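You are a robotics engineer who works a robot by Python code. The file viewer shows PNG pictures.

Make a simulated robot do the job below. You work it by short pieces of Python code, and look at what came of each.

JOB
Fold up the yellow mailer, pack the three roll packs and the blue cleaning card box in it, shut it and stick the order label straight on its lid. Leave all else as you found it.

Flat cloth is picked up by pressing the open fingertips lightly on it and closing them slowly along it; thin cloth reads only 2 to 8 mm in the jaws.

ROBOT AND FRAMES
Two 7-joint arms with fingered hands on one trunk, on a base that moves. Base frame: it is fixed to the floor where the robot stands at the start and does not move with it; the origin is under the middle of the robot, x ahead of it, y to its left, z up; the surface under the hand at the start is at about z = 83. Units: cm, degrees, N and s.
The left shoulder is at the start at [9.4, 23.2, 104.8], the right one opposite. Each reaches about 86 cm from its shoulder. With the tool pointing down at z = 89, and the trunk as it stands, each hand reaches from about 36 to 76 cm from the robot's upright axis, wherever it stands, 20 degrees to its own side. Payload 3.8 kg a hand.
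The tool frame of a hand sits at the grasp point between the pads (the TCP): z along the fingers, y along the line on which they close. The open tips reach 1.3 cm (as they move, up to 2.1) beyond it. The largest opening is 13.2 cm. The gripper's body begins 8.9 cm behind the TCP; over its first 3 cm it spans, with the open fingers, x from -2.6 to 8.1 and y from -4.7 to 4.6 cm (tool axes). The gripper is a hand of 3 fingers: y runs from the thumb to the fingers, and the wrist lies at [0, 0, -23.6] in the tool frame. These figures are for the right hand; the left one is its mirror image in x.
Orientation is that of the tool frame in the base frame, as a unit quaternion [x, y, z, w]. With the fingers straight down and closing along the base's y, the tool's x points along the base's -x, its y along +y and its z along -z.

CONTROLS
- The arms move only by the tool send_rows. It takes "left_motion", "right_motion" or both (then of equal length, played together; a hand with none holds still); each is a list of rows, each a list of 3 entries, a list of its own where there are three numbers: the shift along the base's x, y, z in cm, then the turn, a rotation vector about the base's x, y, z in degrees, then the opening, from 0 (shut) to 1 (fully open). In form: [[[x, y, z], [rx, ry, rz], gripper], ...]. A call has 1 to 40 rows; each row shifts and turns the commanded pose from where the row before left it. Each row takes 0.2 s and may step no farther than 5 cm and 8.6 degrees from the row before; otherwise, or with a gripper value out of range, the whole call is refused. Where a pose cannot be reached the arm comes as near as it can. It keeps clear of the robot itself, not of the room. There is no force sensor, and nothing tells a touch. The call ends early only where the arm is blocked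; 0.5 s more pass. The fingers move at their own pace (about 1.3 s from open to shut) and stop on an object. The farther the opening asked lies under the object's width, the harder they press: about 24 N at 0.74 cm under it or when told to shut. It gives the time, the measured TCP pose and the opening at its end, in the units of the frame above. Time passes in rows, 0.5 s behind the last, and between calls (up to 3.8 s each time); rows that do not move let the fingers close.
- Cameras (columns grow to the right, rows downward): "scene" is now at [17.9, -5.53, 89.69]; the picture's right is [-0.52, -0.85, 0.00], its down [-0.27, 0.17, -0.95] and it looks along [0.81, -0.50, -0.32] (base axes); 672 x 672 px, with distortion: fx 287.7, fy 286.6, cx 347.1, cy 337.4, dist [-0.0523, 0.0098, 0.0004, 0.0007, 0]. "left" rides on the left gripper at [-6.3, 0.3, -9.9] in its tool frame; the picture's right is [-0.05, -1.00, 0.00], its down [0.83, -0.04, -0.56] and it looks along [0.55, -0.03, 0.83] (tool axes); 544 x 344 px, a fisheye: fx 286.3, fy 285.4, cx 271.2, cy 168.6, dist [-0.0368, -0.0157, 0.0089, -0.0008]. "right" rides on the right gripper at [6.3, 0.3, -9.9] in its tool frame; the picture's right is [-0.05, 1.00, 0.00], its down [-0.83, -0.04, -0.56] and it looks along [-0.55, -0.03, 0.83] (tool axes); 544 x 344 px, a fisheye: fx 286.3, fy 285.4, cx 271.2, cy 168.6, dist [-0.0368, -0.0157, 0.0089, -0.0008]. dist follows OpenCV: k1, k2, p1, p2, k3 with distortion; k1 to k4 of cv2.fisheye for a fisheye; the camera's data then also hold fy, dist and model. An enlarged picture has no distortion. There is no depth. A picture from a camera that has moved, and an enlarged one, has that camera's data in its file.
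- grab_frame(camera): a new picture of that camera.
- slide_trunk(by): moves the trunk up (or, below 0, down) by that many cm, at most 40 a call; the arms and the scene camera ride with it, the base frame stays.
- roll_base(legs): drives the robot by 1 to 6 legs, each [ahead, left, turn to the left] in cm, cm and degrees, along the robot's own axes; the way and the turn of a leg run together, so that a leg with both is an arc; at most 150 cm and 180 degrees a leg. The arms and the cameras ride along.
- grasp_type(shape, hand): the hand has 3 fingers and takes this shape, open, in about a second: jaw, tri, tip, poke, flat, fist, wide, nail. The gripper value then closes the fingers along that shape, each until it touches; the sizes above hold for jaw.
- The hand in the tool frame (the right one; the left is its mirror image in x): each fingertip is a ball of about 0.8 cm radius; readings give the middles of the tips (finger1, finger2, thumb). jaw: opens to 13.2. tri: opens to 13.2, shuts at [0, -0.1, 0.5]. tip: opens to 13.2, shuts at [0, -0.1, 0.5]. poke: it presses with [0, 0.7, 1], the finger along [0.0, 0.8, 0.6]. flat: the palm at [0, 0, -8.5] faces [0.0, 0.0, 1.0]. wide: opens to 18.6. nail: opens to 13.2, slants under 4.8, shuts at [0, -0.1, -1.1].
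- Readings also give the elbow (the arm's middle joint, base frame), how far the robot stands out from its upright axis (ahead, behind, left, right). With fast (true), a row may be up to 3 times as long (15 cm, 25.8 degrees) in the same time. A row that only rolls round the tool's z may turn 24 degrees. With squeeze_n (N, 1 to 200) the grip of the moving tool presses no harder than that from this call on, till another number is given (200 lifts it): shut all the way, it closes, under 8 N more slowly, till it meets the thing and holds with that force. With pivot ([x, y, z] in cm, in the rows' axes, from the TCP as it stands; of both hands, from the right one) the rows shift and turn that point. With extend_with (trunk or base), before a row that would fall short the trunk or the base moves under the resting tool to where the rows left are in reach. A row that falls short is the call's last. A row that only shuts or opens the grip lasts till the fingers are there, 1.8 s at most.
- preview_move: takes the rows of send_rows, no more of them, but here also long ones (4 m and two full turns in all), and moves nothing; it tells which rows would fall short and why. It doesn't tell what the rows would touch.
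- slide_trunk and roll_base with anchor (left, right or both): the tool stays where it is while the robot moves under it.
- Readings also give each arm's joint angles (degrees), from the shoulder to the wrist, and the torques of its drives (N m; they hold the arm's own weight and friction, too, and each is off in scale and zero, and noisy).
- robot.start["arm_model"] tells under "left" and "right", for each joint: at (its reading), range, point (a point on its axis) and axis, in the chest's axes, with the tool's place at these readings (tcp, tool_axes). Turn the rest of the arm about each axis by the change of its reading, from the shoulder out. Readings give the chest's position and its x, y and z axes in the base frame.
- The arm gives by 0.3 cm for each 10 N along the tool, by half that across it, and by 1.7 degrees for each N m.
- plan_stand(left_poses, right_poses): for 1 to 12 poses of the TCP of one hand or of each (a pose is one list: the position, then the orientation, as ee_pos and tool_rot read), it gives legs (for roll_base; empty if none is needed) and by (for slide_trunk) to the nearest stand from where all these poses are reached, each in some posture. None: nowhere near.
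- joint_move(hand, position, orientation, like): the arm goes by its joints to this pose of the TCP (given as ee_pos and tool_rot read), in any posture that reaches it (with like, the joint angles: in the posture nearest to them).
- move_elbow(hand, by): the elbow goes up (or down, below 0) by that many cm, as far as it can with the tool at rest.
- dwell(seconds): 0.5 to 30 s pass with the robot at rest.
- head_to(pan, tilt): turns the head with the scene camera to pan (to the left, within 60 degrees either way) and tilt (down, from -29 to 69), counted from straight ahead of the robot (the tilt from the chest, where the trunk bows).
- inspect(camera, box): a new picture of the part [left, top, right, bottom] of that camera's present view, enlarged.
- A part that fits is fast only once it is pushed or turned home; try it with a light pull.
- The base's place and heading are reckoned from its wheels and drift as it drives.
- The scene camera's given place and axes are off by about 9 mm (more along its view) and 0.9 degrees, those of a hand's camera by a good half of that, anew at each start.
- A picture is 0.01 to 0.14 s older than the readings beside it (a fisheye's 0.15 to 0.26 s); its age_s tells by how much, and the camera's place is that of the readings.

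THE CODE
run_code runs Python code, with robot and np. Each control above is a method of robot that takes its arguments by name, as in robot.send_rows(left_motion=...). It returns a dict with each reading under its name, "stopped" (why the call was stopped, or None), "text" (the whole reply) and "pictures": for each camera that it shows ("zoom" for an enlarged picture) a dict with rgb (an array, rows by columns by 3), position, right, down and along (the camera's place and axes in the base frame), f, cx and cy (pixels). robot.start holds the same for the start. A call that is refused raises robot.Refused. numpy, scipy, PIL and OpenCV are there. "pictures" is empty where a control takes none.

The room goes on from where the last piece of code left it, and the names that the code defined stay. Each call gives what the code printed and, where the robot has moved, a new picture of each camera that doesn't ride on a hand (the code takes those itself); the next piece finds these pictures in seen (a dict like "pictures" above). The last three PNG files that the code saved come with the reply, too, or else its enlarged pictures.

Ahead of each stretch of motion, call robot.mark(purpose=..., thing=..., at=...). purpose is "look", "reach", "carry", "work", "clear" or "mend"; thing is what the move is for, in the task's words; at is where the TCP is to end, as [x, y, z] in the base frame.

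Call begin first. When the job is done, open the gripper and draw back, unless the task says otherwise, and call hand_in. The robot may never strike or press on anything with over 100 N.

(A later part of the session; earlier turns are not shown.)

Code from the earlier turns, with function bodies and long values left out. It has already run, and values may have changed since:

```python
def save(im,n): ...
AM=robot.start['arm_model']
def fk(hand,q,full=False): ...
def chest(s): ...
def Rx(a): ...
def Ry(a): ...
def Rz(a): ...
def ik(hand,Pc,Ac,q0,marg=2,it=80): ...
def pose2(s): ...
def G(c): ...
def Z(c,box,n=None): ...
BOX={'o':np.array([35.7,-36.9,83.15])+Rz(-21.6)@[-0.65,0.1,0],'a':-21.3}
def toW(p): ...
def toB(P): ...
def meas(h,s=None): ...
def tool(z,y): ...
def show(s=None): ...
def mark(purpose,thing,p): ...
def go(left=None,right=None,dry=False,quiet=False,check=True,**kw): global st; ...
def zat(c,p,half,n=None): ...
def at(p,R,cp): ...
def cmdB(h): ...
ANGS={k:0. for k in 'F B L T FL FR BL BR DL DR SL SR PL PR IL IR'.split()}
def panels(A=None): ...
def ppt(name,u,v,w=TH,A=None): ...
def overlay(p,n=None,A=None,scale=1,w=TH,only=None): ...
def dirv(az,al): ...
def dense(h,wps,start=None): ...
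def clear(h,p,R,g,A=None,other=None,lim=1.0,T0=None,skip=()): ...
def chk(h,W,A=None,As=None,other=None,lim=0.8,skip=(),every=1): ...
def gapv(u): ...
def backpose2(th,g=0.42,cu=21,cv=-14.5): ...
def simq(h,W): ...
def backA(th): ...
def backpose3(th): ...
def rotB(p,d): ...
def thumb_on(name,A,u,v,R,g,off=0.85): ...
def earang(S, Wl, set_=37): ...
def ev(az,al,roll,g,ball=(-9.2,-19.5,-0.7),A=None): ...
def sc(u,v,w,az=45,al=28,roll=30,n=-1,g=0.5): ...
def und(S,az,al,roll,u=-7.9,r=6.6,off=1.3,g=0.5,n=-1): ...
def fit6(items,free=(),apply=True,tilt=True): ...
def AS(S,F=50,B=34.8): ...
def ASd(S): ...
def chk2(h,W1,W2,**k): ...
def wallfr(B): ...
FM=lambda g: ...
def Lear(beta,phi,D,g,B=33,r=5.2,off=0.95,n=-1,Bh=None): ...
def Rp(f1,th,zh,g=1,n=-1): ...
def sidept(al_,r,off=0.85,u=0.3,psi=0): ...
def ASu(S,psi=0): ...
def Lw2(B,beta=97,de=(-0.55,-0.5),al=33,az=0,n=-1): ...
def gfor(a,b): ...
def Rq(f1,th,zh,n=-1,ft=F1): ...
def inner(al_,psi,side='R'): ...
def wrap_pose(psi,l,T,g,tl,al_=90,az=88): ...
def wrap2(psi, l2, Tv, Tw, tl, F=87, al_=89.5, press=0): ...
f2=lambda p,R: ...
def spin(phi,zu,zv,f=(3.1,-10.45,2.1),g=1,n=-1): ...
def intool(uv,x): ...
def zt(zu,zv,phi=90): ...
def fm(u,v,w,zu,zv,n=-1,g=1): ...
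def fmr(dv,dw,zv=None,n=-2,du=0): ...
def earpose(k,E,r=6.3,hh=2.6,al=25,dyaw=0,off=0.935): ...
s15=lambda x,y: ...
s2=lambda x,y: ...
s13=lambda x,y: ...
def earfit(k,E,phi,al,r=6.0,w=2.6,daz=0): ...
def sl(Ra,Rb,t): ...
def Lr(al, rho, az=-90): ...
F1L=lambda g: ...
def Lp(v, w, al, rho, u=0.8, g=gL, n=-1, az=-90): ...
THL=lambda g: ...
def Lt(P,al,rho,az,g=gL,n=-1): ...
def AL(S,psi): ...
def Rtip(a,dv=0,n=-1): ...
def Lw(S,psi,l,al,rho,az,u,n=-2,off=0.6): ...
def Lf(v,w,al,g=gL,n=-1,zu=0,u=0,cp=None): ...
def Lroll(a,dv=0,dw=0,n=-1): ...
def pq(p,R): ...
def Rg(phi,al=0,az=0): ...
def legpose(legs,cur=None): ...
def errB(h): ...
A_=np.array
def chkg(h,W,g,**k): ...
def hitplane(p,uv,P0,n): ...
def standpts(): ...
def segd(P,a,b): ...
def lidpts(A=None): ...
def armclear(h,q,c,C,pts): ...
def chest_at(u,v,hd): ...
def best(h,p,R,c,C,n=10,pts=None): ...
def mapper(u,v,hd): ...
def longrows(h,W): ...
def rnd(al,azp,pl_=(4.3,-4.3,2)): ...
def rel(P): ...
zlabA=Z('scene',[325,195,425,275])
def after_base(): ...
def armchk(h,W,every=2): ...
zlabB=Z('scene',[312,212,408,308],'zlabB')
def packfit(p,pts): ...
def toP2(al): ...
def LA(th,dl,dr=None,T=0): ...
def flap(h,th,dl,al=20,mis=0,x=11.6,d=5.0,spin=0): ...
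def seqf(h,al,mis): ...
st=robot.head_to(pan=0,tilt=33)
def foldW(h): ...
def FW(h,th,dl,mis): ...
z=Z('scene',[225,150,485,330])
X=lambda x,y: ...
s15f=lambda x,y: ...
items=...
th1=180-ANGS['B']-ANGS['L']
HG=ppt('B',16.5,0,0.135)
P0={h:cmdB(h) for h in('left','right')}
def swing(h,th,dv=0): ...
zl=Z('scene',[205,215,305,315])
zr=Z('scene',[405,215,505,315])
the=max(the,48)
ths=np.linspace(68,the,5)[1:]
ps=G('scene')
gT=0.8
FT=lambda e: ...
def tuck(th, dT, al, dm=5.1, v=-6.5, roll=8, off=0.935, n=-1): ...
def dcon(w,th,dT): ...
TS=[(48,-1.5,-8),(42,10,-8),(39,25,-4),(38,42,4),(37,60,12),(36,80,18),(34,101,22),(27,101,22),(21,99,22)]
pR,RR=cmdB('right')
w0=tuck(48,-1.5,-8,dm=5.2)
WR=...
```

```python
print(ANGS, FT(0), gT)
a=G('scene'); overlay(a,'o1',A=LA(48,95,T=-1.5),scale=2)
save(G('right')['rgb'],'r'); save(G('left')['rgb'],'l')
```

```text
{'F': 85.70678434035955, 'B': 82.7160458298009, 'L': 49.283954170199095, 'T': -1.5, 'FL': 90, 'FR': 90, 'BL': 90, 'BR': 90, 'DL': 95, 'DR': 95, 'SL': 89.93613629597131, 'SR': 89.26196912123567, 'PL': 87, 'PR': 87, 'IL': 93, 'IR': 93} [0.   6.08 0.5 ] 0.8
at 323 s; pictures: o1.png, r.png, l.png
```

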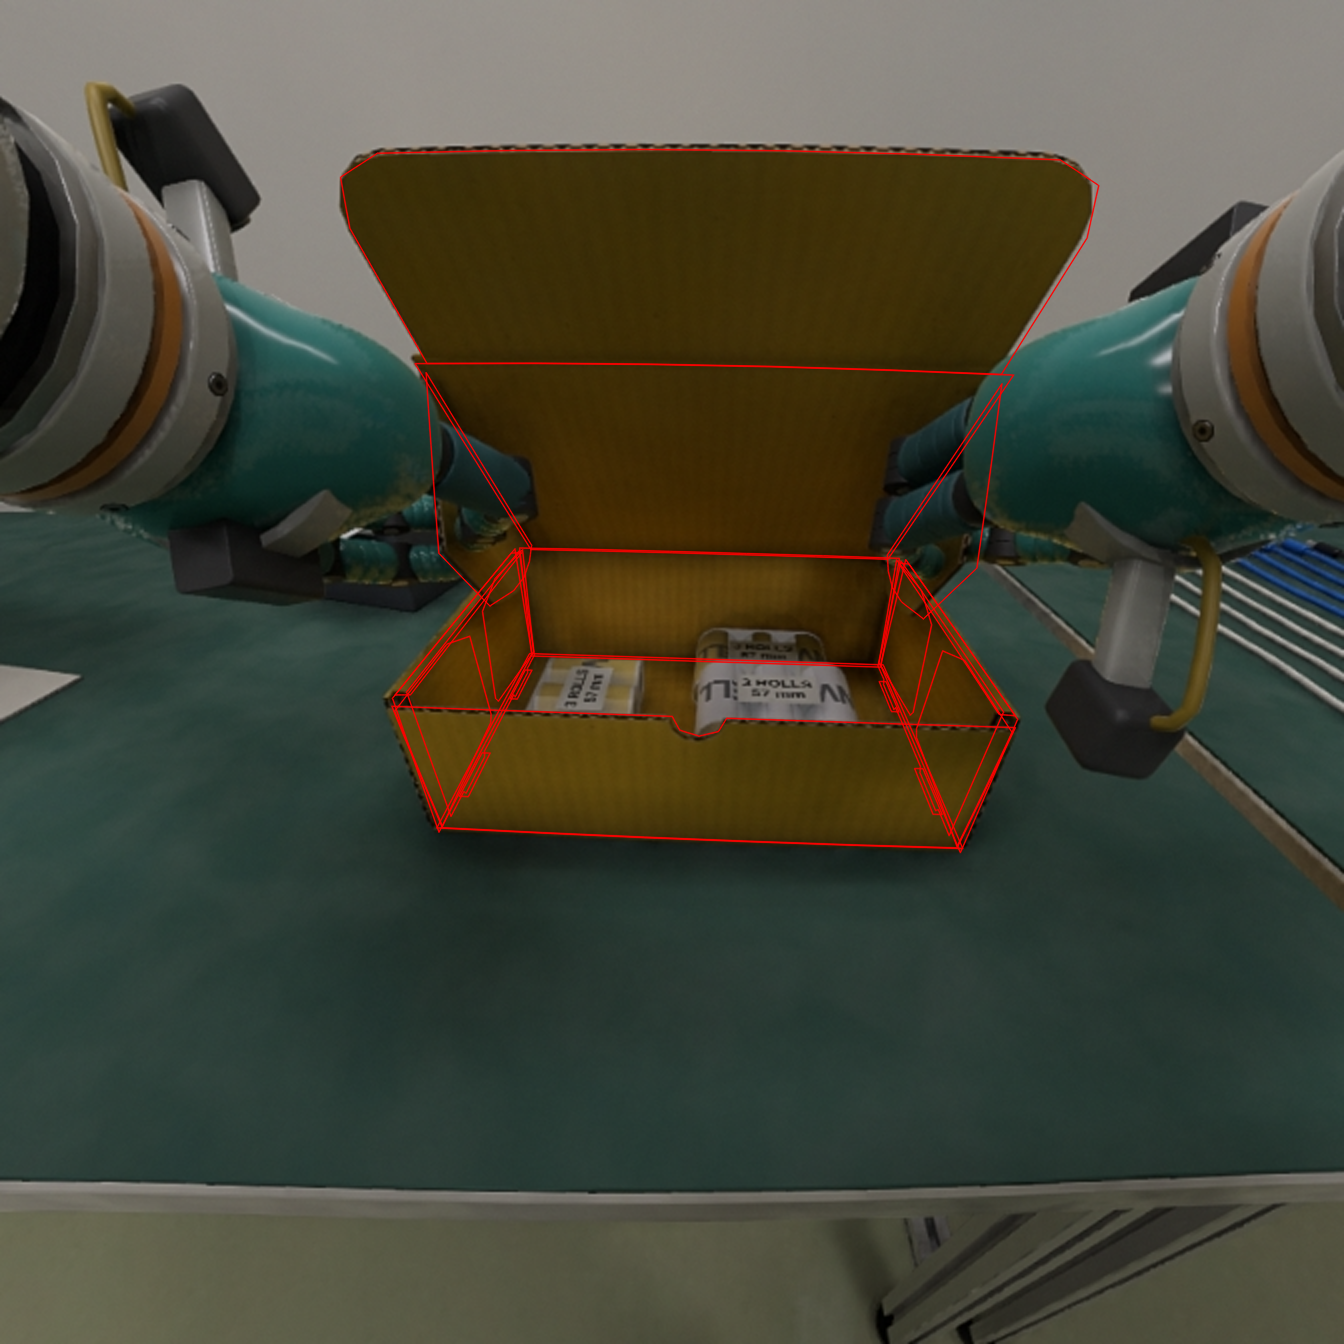

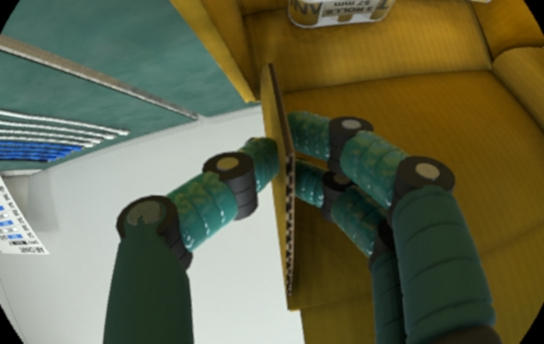

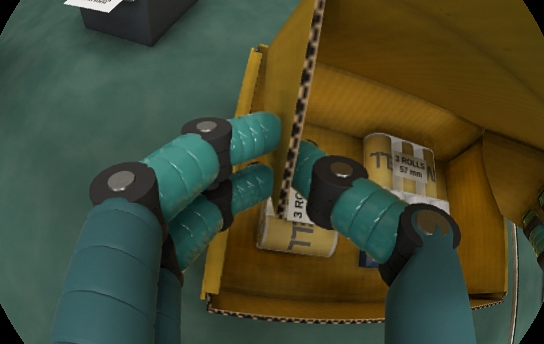

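```python
print([k for k in st.keys()])
print(pose2(st))
save(zlabA['rgb'],'la'); save(zlabB['rgb'],'lb')
```

```text
['stopped', 'text', 't', 'left_ee_pos', 'left_tool_rot', 'left_grip_width', 'left_shape', 'left_fingertips', 'left_joint angles', 'left_joint torques', 'left_elbow', 'right_ee_pos', 'right_tool_rot', 'right_grip_width', 'right_shape', 'right_fingertips', 'right_joint angles', 'right_joint torques', 'right_elbow', "left joints allow a turn about the tool's z of", "right joints allow a turn about the tool's z of", 'trunk travel left (down, up)', 'robot x, y, heading', 'stands out', 'chest position', 'chest axes', 'head pan, tilt', 'pictures']
[ -3.7   -9.37 -24.7 ]
at 323 s; pictures: la.png, lb.png
```

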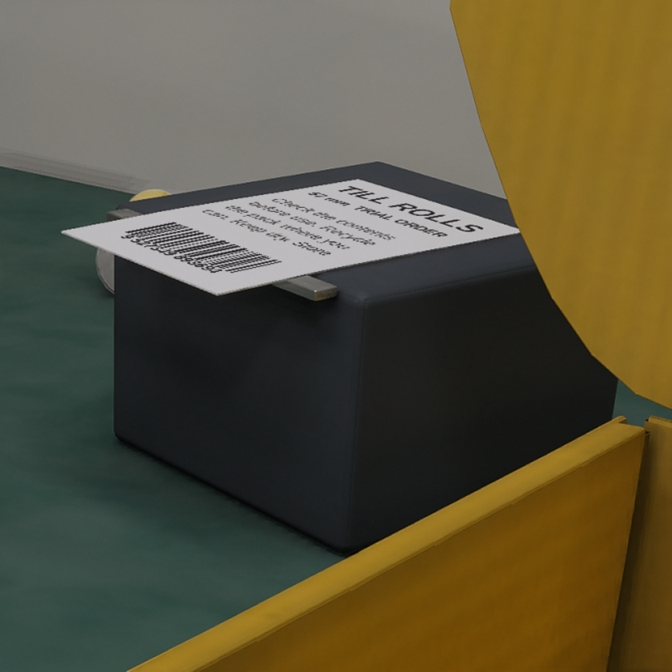

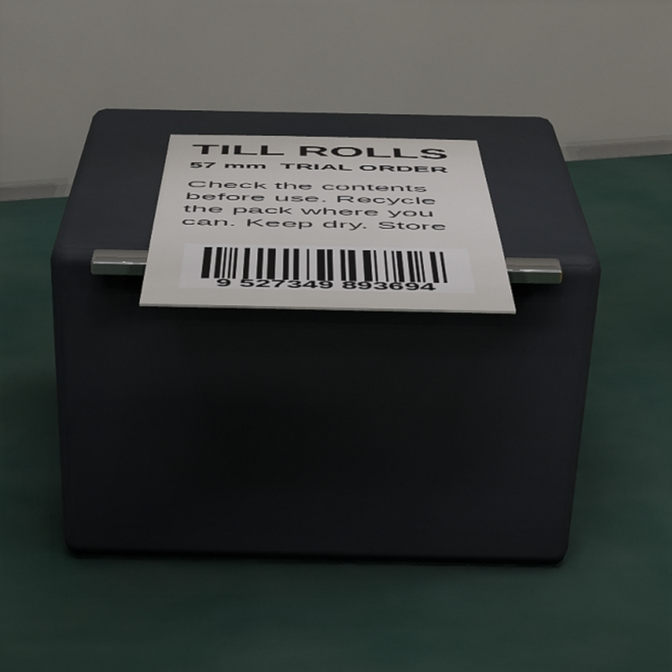

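```python
bB=toB(np.r_[pose2(st)[:2],83.15]); h0=pose2(st)[2]-BOX['a']; print(bB,h0)
back=10; nb=bB[:2]-back*np.array([np.cos(np.radians(h0)),np.sin(np.radians(h0))])
c1,C1=chest(st); c1=c1+toW(np.r_[nb,0])-toW(np.r_[bB[:2],0])
def simq2(h,W,c,C,q=None,start=None):
    q=np.array(st[h+'_joint angles']) if q is None else q; out=[]
    for P,R,g in dense(h,W,start):
        q,e=ik(h,C.T@(P-c),C.T@R,q,marg=1); J=fk(h,q,True)[2]
        out.append((q,toB(c+C@J[3][0]),e,np.linalg.norm(J[5][0]-J[1][0])))
    return out
print(TS)
WT=[tuck(*t,dm=5.2) for t in TS]
for i,(q,el,e,d) in enumerate(simq2('right',WR+WT,c1,C1)):
    if i%2==0: print(i,q.round(0),el.round(0),round(e,1),round(d,1))
def Lh(al,az): 
    z=dirv(az,al); y=np.array([np.cos(np.radians(al))*np.cos(np.radians(az)),np.cos(np.radians(al))*np.sin(np.radians(az)),np.sin(np.radians(al))]); return tool(z,y)
print(Lh(88,-14))
for p,R in(((14,30.75,7.5),Lh(88,-14)),((-3.6,-0.5,12),Lh(62,0)),((-3.6,-0.5,10),Lh(80,0))):
    print(p)
    for b in best('left',p,R,c1,C1,n=12): print('  ',b)
print(AM['left']['range'])
```

```text
[-47.79  -1.92   0.  ] 2.5883314479434
[(48, -1.5, -8), (42, 10, -8), (39, 25, -4), (38, 42, 4), (37, 60, 12), (36, 80, 18), (34, 101, 22), (27, 101, 22), (21, 99, 22)]
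0 [ 74.  50. -74. 120.  17. -83.  12.] [-26. -41.  30.] 0.0 36.2
2 [ 72.  53. -76. 127.  13. -83.  12.] [-27. -43.  30.] 0.0 33.1
4 [ 71.  59. -75. 131.  15. -79.  11.] [-29. -46.  31.] 0.0 31.0
6 [ 72.  68. -74. 133.  23. -72.   8.] [-31. -49.  34.] 0.0 30.0
8 [ 83.  72. -70. 126.  55. -69.  -5.] [-32. -49.  39.] 0.0 33.3
10 [ 91.  72. -69. 113.  81. -75. -20.] [-31. -48.  42.] 0.0 39.3
12 [ 96.  65. -68.  92. 100. -87. -36.] [-28. -45.  43.] 0.0 47.3
14 [ 101.   54.  -70.   66.  110. -104.  -49.] [-25. -39.  44.] 0.0 55.2
16 [ 102.   47.  -70.   63.  109. -102.  -46.] [-24. -35.  44.] 0.0 55.9
18 [101.  45. -71.  64. 109. -99. -43.] [-23. -34.  43.] 0.0 55.6
20 [ 96.  53. -71.  87. 106. -90. -32.] [-25. -39.  41.] 0.0 49.0
22 [ 92.  60. -74. 107.  88. -76. -20.] [-27. -43.  40.] 0.0 41.5
24 [ 88.  60. -77. 114.  72. -70. -12.] [-27. -44.  39.] 0.0 38.8
26 [ 85.  59. -80. 116.  66. -67.  -8.] [-27. -44.  36.] 0.0 38.1
[[ 0.24  0.03  0.97]
 [ 0.97 -0.01 -0.24]
 [ 0.    1.   -0.03]]
(14, 30.75, 7.5)
   (np.float64(4.5), np.float64(18.1), 57, array([ 48.,  46., -49.,  59.,  68.,  16.,  -3.]), array([-37.,  41.,  19.]))
   (np.float64(4.7), np.float64(18.1), 19, array([  82.,   46., -128.,   59.,  123.,   50.,    3.]), array([-29.,  38.,  31.]))
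   (np.float64(4.9), np.float64(18.1), 2, array([  40.,   35.,  -21.,   59.,  162.,   -9., -119.]), array([-38.,  38.,  14.]))
(-3.6, -0.5, 12)
   (np.float64(24.4), np.float64(16.0), 3, array([  92.,   31.,  -95.,  109., -161.,   85.,  -69.]), array([-24.,  27.,  34.]))
   (np.float64(42.0), np.float64(16.0), 2, array([ 25., -21., -20., 107., -35., -69.,  17.]), array([-48.,   9.,   7.]))
   (np.float64(24.1), np.float64(16.0), 2, array([  91.,   31.,  -94.,  109., -162.,   86.,  -70.]), array([-24.,  27.,  34.]))
   (np.float64(42.0), np.float64(16.0), 13, array([ 128.,   12., -134.,  108.,   36.,  -63.,  154.]), array([-28.,  12.,  50.]))
(-3.6, -0.5, 10)
   (np.float64(33.9), np.float64(13.3), 26, array([ 27.,   3., -41., 103., -46., -60.,  55.]), array([-45.,  21.,   5.]))
   (np.float64(24.1), np.float64(13.3), 21, array([  85.,   25., -103.,  104.,   -6.,  -94.,  119.]), array([-25.,  25.,  29.]))
   (np.float64(42.2), np.float64(13.3), 2, array([ 12., -21., -22., 102., -50., -37.,  28.]), array([-54.,   9.,   5.]))
   (np.float64(42.2), np.float64(13.3), 2, array([ 12., -21., -22., 102., -50., -37.,  28.]), array([-54.,   9.,   5.]))
[[-66.0, 170.0], [-23.0, 147.0], [-147.0, 147.0], [2.0, 144.0], [-164.0, 164.0], [-115.0, 115.0], [-172.0, 172.0]]
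at 323 s; pictures: none, as the robot has not moved
```

```python
pL0,RL0=cmdB('left'); pR0,RR0=cmdB('right'); mL0=meas('left'); mR0=meas('right')
mark('work','yellow mailer (shut the lid)',pR0)
st=robot.roll_base(legs=[[-10,0,0]],anchor='both'); print(st['text'][:400]); print(st['stopped'])
show()
print(toB(meas('left')[0])-toB(mL0[0]),toB(meas('right')[0])-toB(mR0[0]))
after_base()
a=G('scene'); overlay(a,'o1',A=LA(48,95,T=-1.5),scale=2)
save(G('right')['rgb'],'r'); save(G('left')['rgb'],'l')
```

```text
t: 325.3
left_ee_pos: [42.34, -18.22, 96.56]
left_tool_rot: [0.129, 0.865, -0.163, 0.456]
left_grip_width: 0.06
left_shape: jaw
left_fingertips: [[-1.26, 0.71, 0.43], [1.18, 0.66, 0.55], [0.02, -0.77, 0.29]]
left_joint angles: [104.1, 50.0, -111.7, 119.3, -158.7, 67.7, 40.2]
left_joint torques: [16.0, 2.42, 6.07, 1.22, -1.14, 0.24, -0.05]
left_elbow: [31.12, 14.76, 126.57]
right_ee_pos: [32.57, -3
None
left tcp [-2.81 11.32 13.41] err [-0.29  0.24  0.06] rot err [ 0.37 -0.21  0.04] w 0.06 
  tips [[-1.85, 12.25, 14.11], [-3.02, 11.74, 12.03], [-2.51, 10.56, 13.37]] 
  q [104.1, 50.0, -111.7, 119.3, -158.7, 67.7, 40.2] elbow [-27.9   35.49  43.42] 
  tau [16.0, 2.42, 6.07, 1.22, -1.14, 0.24, -0.05]
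right tcp [ -2.23 -11.11  13.46] err [ 0.03  0.09 -0.05] rot err [ 0.07 -0.14  0.21] w 0.02 
  tips [[-2.55, -10.27, 12.41], [-1.04, -10.62, 14.2], [-1.96, -11.88, 13.1]] 
  q [73.3, 50.0, -74.4, 119.9, 17.0, -83.1, 11.6] elbow [-26.08 -41.57  29.44] 
  tau [11.5, 3.49, 5.18, 0.34, -0.41, 0.46, -0.21]
[-0.    0.27  0.  ] [ 0.13  0.19 -0.17]
at 325 s; pictures: scene, o1.png, r.png, l.png
```

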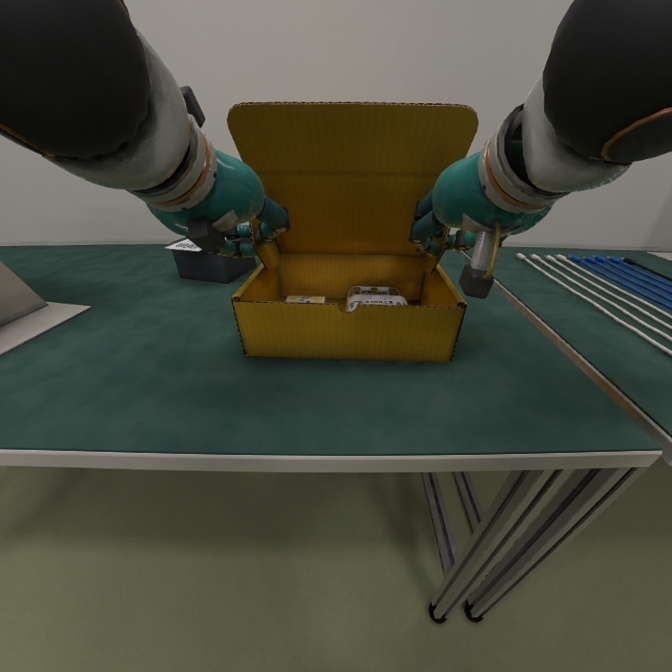

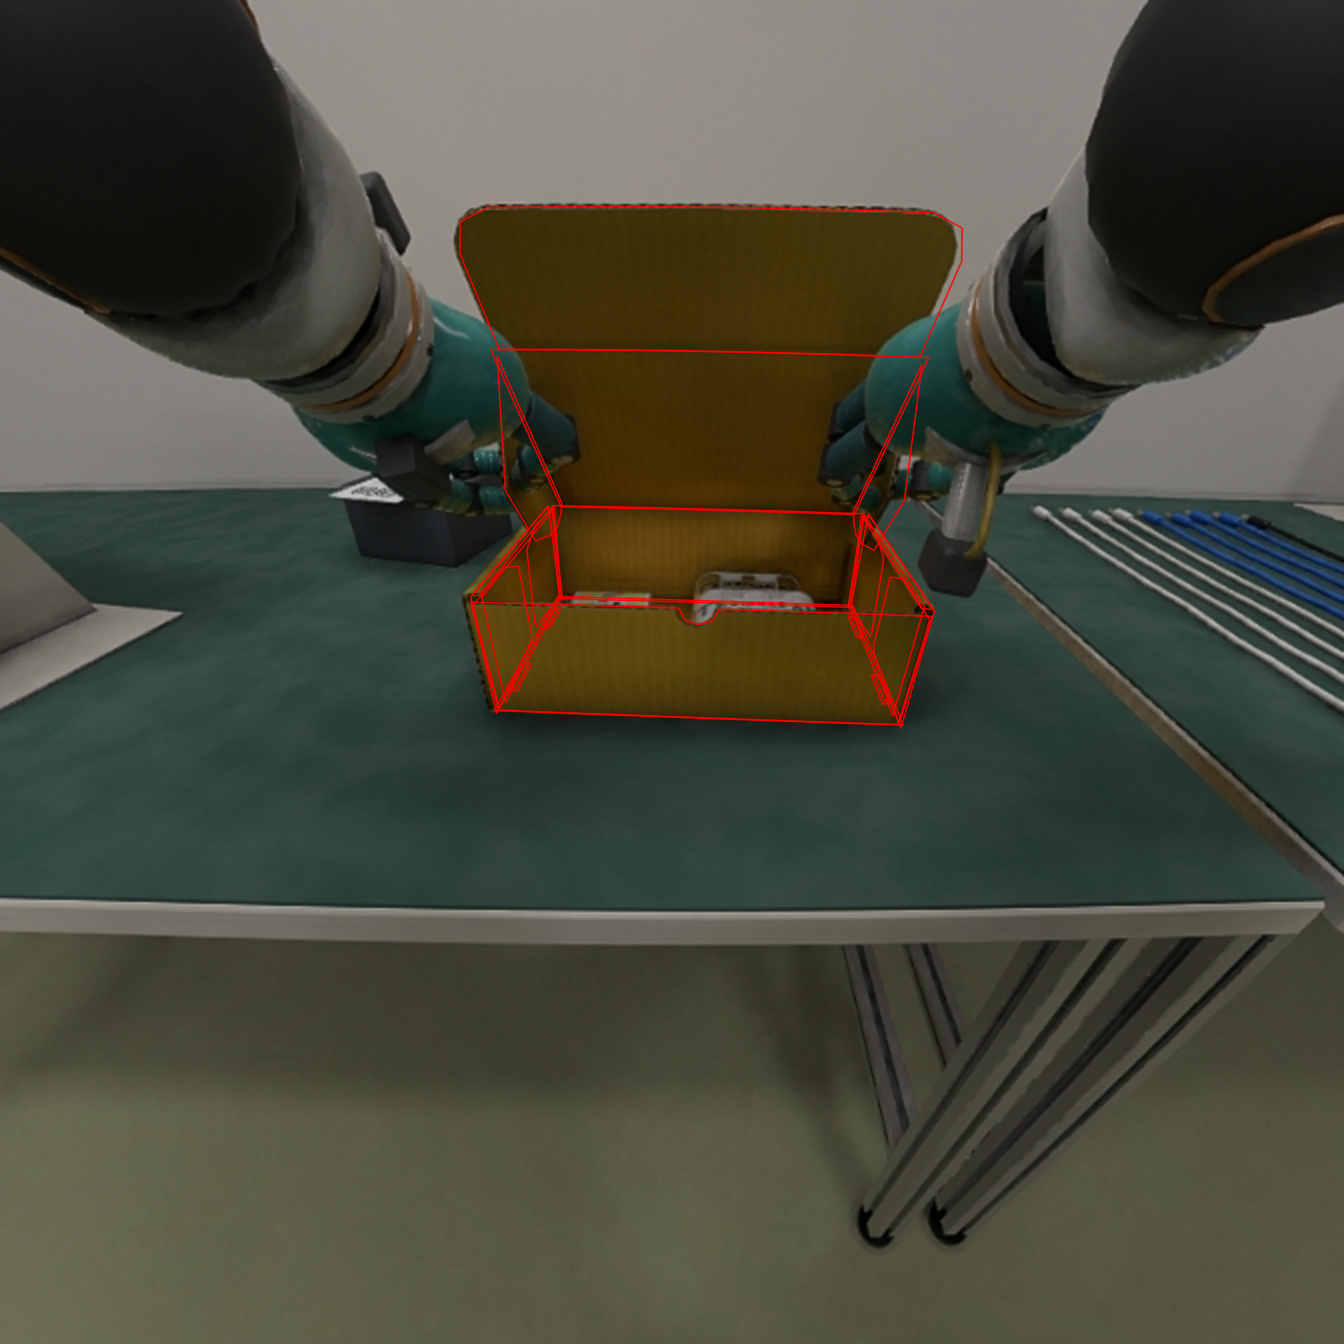

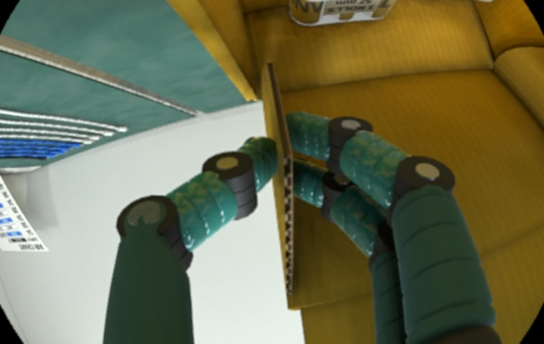

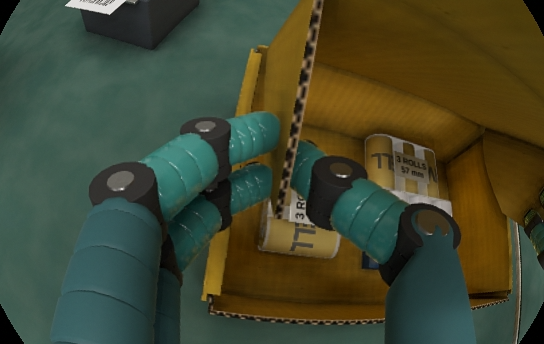

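```python
BOX['o']=toW((0,0.25,0))
A0=LA(48,90,T=-1.5)
print(cmdB('right'))
p0,R0=cmdB('right')
t0=tuck(48,-1.5,-8,dm=5.2)
no=ppt('T',38,0,-1,A0)-ppt('T',38,0,0,A0); print(no,t0)
WR=[(None,None,0.25,-1),(p0+[-4.1,-0.2,0.1],R0,0.25,-3),(np.array([-6.8,-16.9,15.0]),WR[2][1],0.25,-3),WR[3],WR[4],(t0[0]+no*0.8,t0[1],0.8,-3)]
chk('right',WR,A=A0,lim=1.0)
go(right=WR,dry=True)
armchk('right',WR,3)
```

```text
(array([ -2.23, -11.36,  13.46]), array([[-0.53,  0.05,  0.85],
       [ 0.14,  0.99,  0.03],
       [-0.83,  0.14, -0.53]]))
[0.76 0.   0.65] (array([ -3.74, -12.59,  25.18]), array([[-0.99,  0.02, -0.14],
       [ 0.  ,  0.99,  0.14],
       [ 0.14,  0.14, -0.98]]), 0.8, -1)
right 0 [ -2.2 -11.4  13.5] {'DR': ('thtip', 0.83)}
right 1 [ -3.6 -11.4  13.5] {'DR': ('thtip', 0.9)}
right 2 [ -5.  -11.5  13.5] {'DR': ('thtip', 0.97)}
right 4 [ -6.5 -13.3  14. ] {'DR': ('f2tip', 0.82)}
right 17 [ -3.1 -12.6  25.7] {'T': ('f1tip', 0.8)}
18 rows; every row is in reach
0 [ 73.  50. -74. 120.  17. -83.  12.] [-26. -42.  30.] stand [55.3 49.9] lid [16.9  4.5] 0.0
3 [ 72.  51. -75. 128.  15. -90.  14.] [-27. -42.  29.] stand [56.8 50.3] lid [19.6  4.7] 0.0
6 [ 71.  68. -73. 134.  23. -73.   7.] [-31. -49.  33.] stand [64.4 56. ] lid [22.   5.7] 0.0
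9 [ 86.  72. -68. 120.  68. -72. -12.] [-31. -49.  40.] stand [65.2 58. ] lid [27.5 10.9] 0.0
12 [ 95.  64. -67.  92.  99. -88. -35.] [-28. -45.  43.] stand [66.6 58.6] lid [23.8 12.7] 0.0
15 [ 101.   50.  -69.   65.  109. -103.  -46.] [-24. -37.  44.] stand [64.8 56.1] lid [19.5 13.1] 0.0
at 325 s; pictures: scene
```

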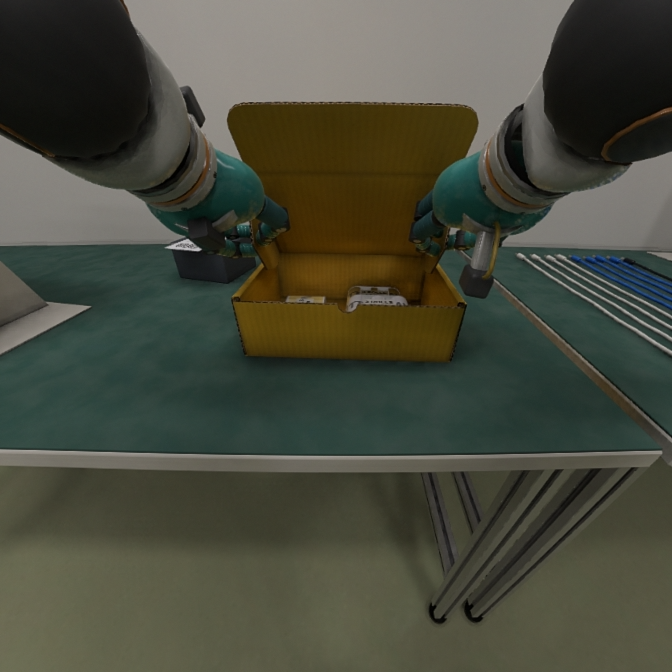

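```python
mark('clear','right dust flap of the mailer',WR[2][0])
go(right=WR[:3])
a=G('scene'); overlay(a,'o1',A=LA(48,90,T=-1.5),scale=2)
save(G('right')['rgb'],'r'); save(G('left')['rgb'],'l')
```

```text
left tcp [-2.78 11.05 13.41] err [ 0.04 -0.03  0.  ] rot err [0. 0. 0.] w 0.07 
  tips [[-1.82, 11.97, 14.11], [-2.99, 11.47, 12.03], [-2.47, 10.28, 13.37]] 
  q [104.3, 50.2, -111.6, 119.6, -158.6, 67.8, 40.1] elbow [-27.59  35.4   43.34] 
  tau [15.64, 3.3, 5.54, 1.57, -0.6, 0.21, -0.05]
right tcp [ -6.85 -16.85  15.03] err [-0.05  0.05  0.03] rot err [ 0.09  0.05 -0.1 ] w 3.3 
  tips [[-7.43, -14.35, 14.12], [-5.94, -14.37, 16.11], [-6.34, -19.4, 14.49]] 
  q [71.1, 67.9, -72.6, 134.2, 22.7, -72.9, 7.5] elbow [-31.15 -49.45  33.67] 
  tau [11.38, 6.03, 5.68, 1.21, -0.72, -0.05, -0.14]
at 328 s; pictures: scene, o1.png, r.png, l.png
```

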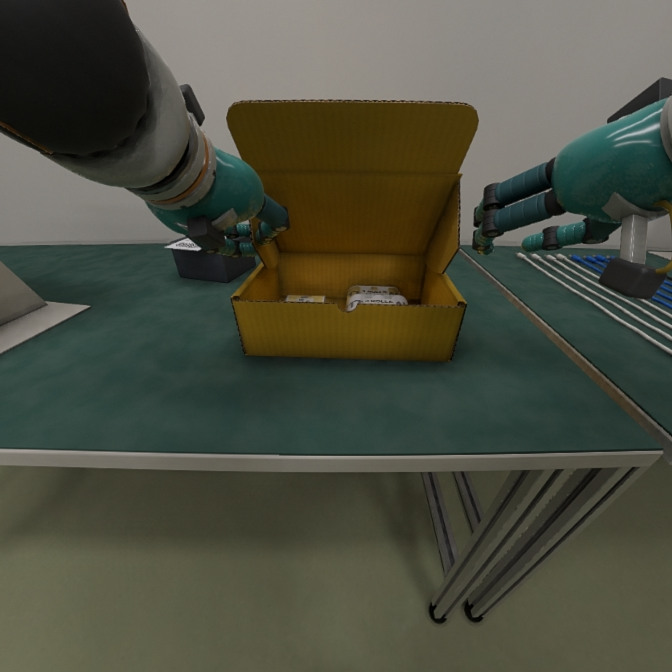

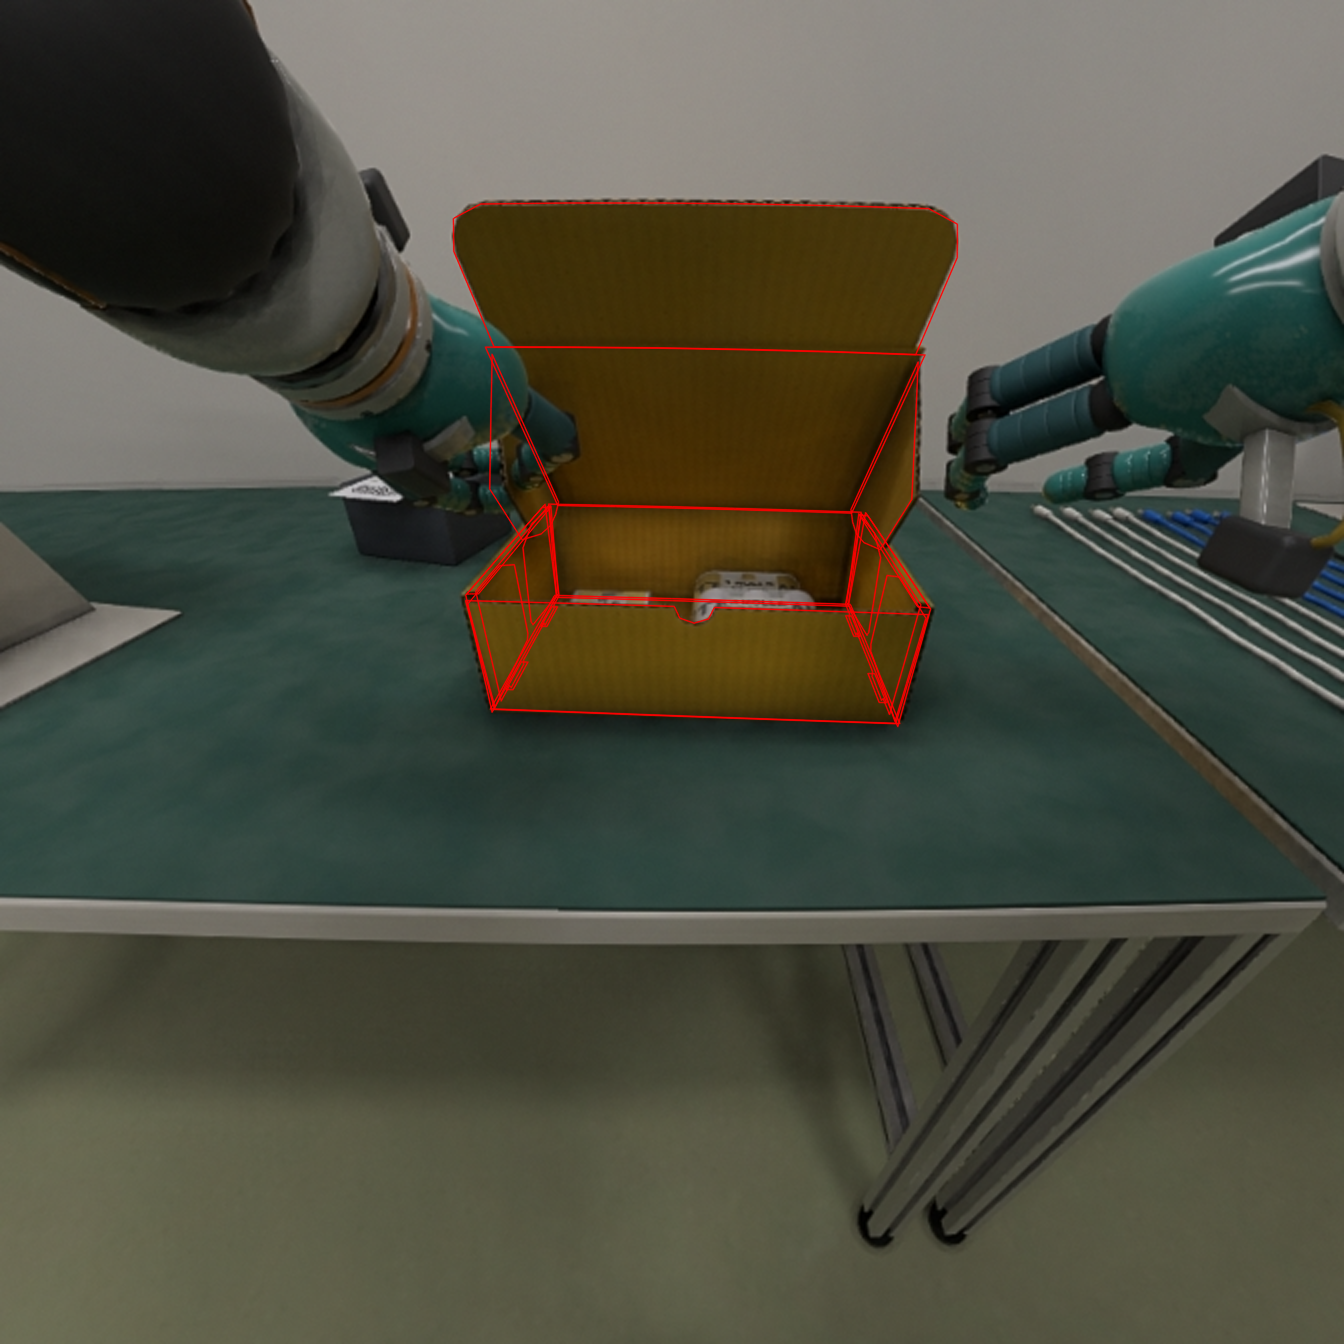

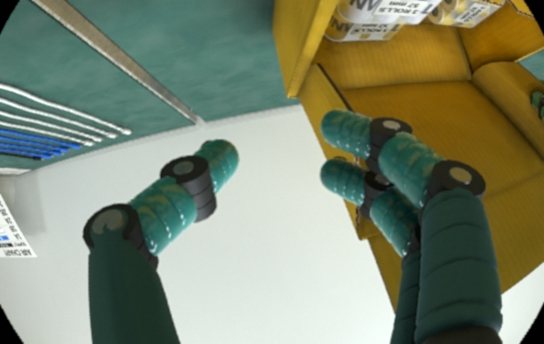

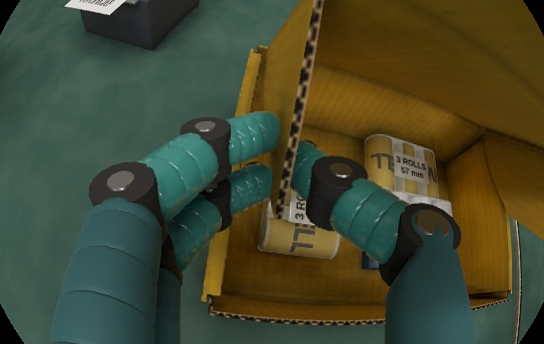

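```python
pl,Rl=cmdB('left'); print(pl,Rl)
skipD=('DL',)
for T in (0,10,20,30,40,50,60,70):
    print(T,clear('left',pl,Rl,0,LA(48,95,T=T),lim=3,skip=('DL','L','SL','PL','IL','FL','BL')))
for da in(15,25,32):
    R2=Ry(-da)@Rl; pc=pl+Rl@[0,0,0.45]; p2=at(pc,R2,[0,0,0.45]); print('da',da,R2[:,2])
    for T in (0,20,40,50,60,70,80,90):
        print('  ',T,clear('left',p2,R2,0,LA(48,95,T=T),lim=2,skip=('DL','L')))
    print(simq('left',[(p2,R2,0,-4)])[-1])
```

```text
[-2.81 11.07 13.41] [[-0.52 -0.09  0.85]
 [-0.19  0.98 -0.01]
 [-0.83 -0.16 -0.53]]
0 {'T': ('cam', 1.03)}
10 {'T': ('cam', -0.04)}
20 {'T': ('cam', -0.39)}
30 {'T': ('cam', 0.35)}
40 {'T': ('body', 0.76)}
50 {'T': ('body', 0.37)}
60 {'T': ('thp', -0.6)}
70 {'T': ('thp', -0.93)}
da 15 [ 0.96 -0.01 -0.29]
   0 {}
   20 {'T': ('cam', 1.98)}
   40 {'T': ('cam', 1.2)}
   50 {'T': ('cam', 1.76)}
   60 {'T': ('thp', 1.59)}
   70 {'T': ('thp', 0.46)}
   80 {'T': ('thp', -0.26)}
   90 {'T': ('thp', -0.83)}
(array([ 124.31,   21.36, -146.  ,  118.49, -163.  ,   77.41,   85.25]), array([-26.24,  18.16,  49.3 ]), np.float64(0.9509375483075189))
da 25 [ 0.99 -0.01 -0.12]
   0 {}
   20 {}
   40 {}
   50 {}
   60 {}
   70 {'T': ('thp', 1.69)}
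   80 {'T': ('thp', 0.58)}
   90 {'T': ('thm', -0.34)}
(array([ 118.94,   16.56, -146.  ,  115.34, -163.  ,   90.82,   87.53]), array([-25.2 ,  16.48,  45.59]), np.float64(1.6697720987786604))
da 32 [ 1.   -0.01 -0.  ]
   0 {}
   20 {}
   40 {}
   50 {}
   60 {}
   70 {}
   80 {'T': ('thp', 1.26)}
   90 {'T': ('thm', 0.18)}
(array([ 114.99,   13.74, -146.  ,  111.92, -163.  ,   98.9 ,   88.37]), array([-24.72,  15.65,  42.89]), np.float64(2.1859587693314437))
at 328 s; pictures: none, as the robot has not moved
```

```python
pc=pl+Rl@[0,0,0.45]
for dx,da in((12,0),(16,0),(16,5),(20,5),(20,8)):
    R2=Ry(-da)@Rl@Rx(dx)
    if (R2[1,2]>Rl[1,2]): R2=Ry(-da)@Rl@Rx(-dx)
    p2=at(pc,R2,[0,0,0.45]); print(dx,da,R2[:,2],simq('left',[(p2,R2,0,-4)])[-1])
    print('   DL',clear('left',p2,R2,0,LA(48,100,T=0),lim=2))
    for T in (10,20,40,50,60,70):
        print('  ',T,clear('left',p2,R2,0,LA(48,100,T=T),lim=2,skip=('DL','L')))
```

```text
12 0 [ 0.85 -0.22 -0.48] (array([  49.21,   49.86,  -47.07,  120.45, -163.  ,   64.35,  -13.39]), array([-36.78,  42.42,  20.68]), np.float64(0.41515392530293926))
   DL {'DL': ('f2tip', -0.22)}
   10 {'T': ('cam', 1.84)}
   20 {'T': ('cam', 1.59)}
   40 {'T': ('body', 1.74)}
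   50 {'T': ('thp', 0.81)}
   60 {'T': ('thp', -0.21)}
   70 {'T': ('thp', -1.13)}
16 0 [ 0.84 -0.28 -0.46] (array([  44.96,   49.61,  -43.46,  120.21, -163.  ,   58.73,  -17.02]), array([-38.34,  42.82,  19.28]), np.float64(0.019518304831017613))
   DL {'DL': ('f2tip', -0.24)}
   10 {}
   20 {}
   40 {}
   50 {'T': ('thp', 1.0)}
   60 {'T': ('thp', 0.07)}
   70 {'T': ('thp', -0.98)}
16 5 [ 0.88 -0.28 -0.39] (array([  26.04,   20.8 ,  -14.66,  119.27, -163.  ,   62.14,  -58.37]), array([-44.88,  31.67,   6.74]), np.float64(0.774802366006796))
   DL {'DL': ('f2tip', -0.25)}
   10 {}
   20 {}
   40 {}
   50 {'T': ('thp', 1.76)}
   60 {'T': ('thp', 0.63)}
   70 {'T': ('thp', -0.4)}
20 5 [ 0.86 -0.35 -0.37] (array([  28.07,   31.31,  -22.01,  119.06, -162.17,   54.99,  -47.  ]), array([-44.15,  36.62,   9.41]), np.float64(0.0033211337669828323))
   DL {'DL': ('f2tip', -0.27)}
   10 {}
   20 {}
   40 {}
   50 {'T': ('thp', 2.0)}
   60 {'T': ('thp', 0.76)}
   70 {'T': ('thp', -0.11)}
20 8 [ 0.88 -0.35 -0.32] (array([  22.73,   18.78,  -13.22,  118.73, -162.14,   55.05,  -63.63]), array([-46.7 ,  30.85,   5.73]), np.float64(0.0031751107563165325))
   DL {'DL': ('f2tip', -0.28)}
   10 {}
   20 {}
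   40 {}
   50 {}
   60 {'T': ('thp', 1.15)}
   70 {'T': ('thp', 0.19)}
at 328 s; pictures: none, as the robot has not moved
```

```python
for dx,da in((5,0),(7,0),(9,0),(7,-3),(9,-3),(12,-3),(12,-5),(16,-5)):
    R2=Ry(-da)@Rl@Rx(dx)
    if (R2[1,2]>Rl[1,2]): R2=Ry(-da)@Rl@Rx(-dx)
    p2=at(pc,R2,[0,0,0.45]); q,el,e=simq('left',[(p2,R2,0,-4)])[-1]; print(dx,da,q.round(0),el.round(0),round(e,2))
    print('  ',[(T,clear('left',p2,R2,0,LA(48,100,T=T),lim=5,skip=('DL','L')).get('T')) for T in (10,20,30,40,50)])
zc=zat('scene',ppt('T',39,11.5,0,LA(48,95,T=0)),70,'zc')
```

```text
5 0 [  89.   56.  -95.  121. -163.   66.   27.] [-30.  40.  38.] 0.21
   [(10, ('cam', 0.73)), (20, ('cam', 0.44)), (30, ('cam', 0.81)), (40, ('body', 1.07)), (50, ('thp', 0.67))]
7 0 [  76.   57.  -79.  121. -163.   66.   14.] [-32.  42.  32.] 0.44
   [(10, ('cam', 1.04)), (20, ('cam', 0.78)), (30, ('cam', 1.06)), (40, ('body', 1.25)), (50, ('thp', 0.72))]
9 0 [  64.   56.  -64.  121. -163.   66.    2.] [-34.  43.  27.] 0.52
   [(10, ('cam', 1.36)), (20, ('cam', 1.11)), (30, ('cam', 1.32)), (40, ('body', 1.45)), (50, ('thp', 0.75))]
7 -3 [ 104.   55. -112.  120. -162.   58.   39.] [-29.  38.  44.] 0.0
   [(10, ('cam', 0.72)), (20, ('cam', 0.68)), (30, ('cam', 1.19)), (40, ('body', 0.74)), (50, ('thp', 0.25))]
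9 -3 [  96.   58. -103.  121. -163.   57.   32.] [-30.  40.  41.] 0.02
   [(10, ('cam', 1.05)), (20, ('cam', 1.0)), (30, ('cam', 1.41)), (40, ('body', 0.95)), (50, ('thp', 0.34))]
12 -3 [  81.   61.  -86.  121. -163.   56.   19.] [-32.  43.  35.] 0.02
   [(10, ('cam', 1.54)), (20, ('cam', 1.47)), (30, ('cam', 1.76)), (40, ('body', 1.24)), (50, ('thp', 0.38))]
12 -5 [  98.   60. -106.  120. -163.   51.   34.] [-31.  40.  42.] 0.02
   [(10, ('cam', 1.4)), (20, ('cam', 1.42)), (30, ('body', 1.63)), (40, ('body', 0.93)), (50, ('thp', 0.11))]
16 -5 [  85.   64.  -91.  120. -163.   48.   22.] [-33.  43.  37.] 0.01
   [(10, ('cam', 2.03)), (20, ('cam', 2.02)), (30, ('body', 1.97)), (40, ('body', 1.3)), (50, ('thp', 0.25))]
at 328 s; pictures: zc.png
```

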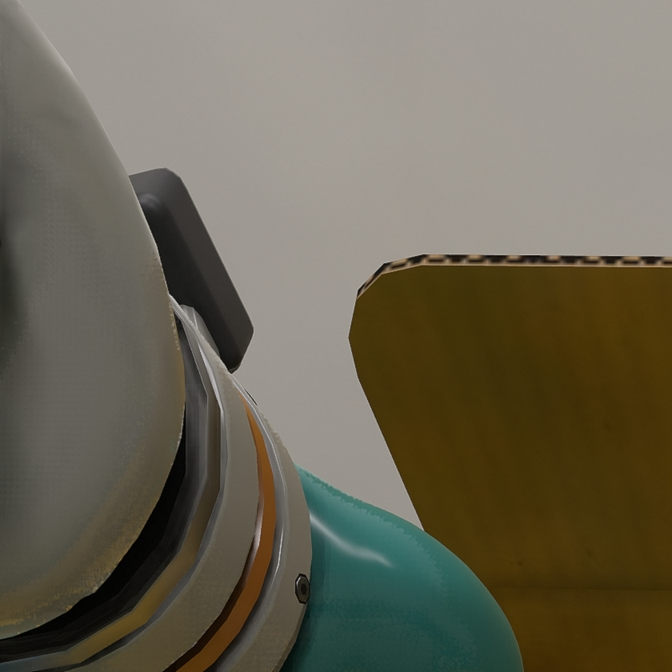

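```python
R2=Ry(3.5)@Rl@Rx(10)
if (R2[1,2]>Rl[1,2]): R2=Ry(3.5)@Rl@Rx(-10)
p2=at(pc,R2,[0,0,0.45])
WL=[(None,None,0,-3),(p2,R2,0,-6)]
print(simq('left',WL)[-1])
t0=tuck(48,-1.5,-8,dm=5.3)
WR2=[WR[3],WR[4],(t0[0]+no*0.5,t0[1],0.8,-3)]
chk('right',WR2,A=A0,lim=1.0)
mark('reach','tuck flap of the mailer',WR2[-1][0])
go(left=WL,right=WR2)
a=G('scene'); overlay(a,'o1',A=LA(48,90,T=-1.5),scale=2)
overlay(G('right'),'r',A=LA(48,90,T=-1.5),scale=2); save(G('left')['rgb'],'l')
```

```text
(array([  95.39,   59.24, -102.52,  120.61, -163.  ,   55.71,   31.38]), array([-30.41,  40.43,  40.54]), np.float64(0.019538161219831315))
right 9 [ -3.6 -15.1  26.4] {'T': ('f1tip', 0.88)}
right 10 [ -3.4 -12.6  25.6] {'T': ('f1tip', 0.5)}
left tcp [-2.68 11.13 13.54] err [ 0.12 -0.02  0.12] rot err [0.22 0.14 0.1 ] w 0.09 
  tips [[-1.69, 11.84, 14.17], [-2.89, 11.45, 12.13], [-2.43, 10.19, 13.59]] 
  q [98.7, 58.4, -106.5, 120.3, -163.3, 54.8, 34.4] elbow [-29.77  39.7   41.67] 
  tau [14.56, 2.69, 5.46, 1.47, -0.71, -0.06, 0.0]
right tcp [ -3.26 -12.62  25.67] err [ 0.16 -0.03  0.09] rot err [ 0.36 -0.06  0.03] w 10.54 
  tips [[-4.41, -6.54, 26.22], [-2.0, -6.48, 25.77], [-3.47, -18.76, 24.29]] 
  q [100.4, 43.6, -67.4, 62.4, 106.6, -101.5, -43.3] elbow [-22.79 -33.88  42.47] 
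  tau [15.74, 5.3, 5.65, -0.23, 0.22, 0.12, -0.14]
at 331 s; pictures: scene, o1.png, r.png, l.png
```

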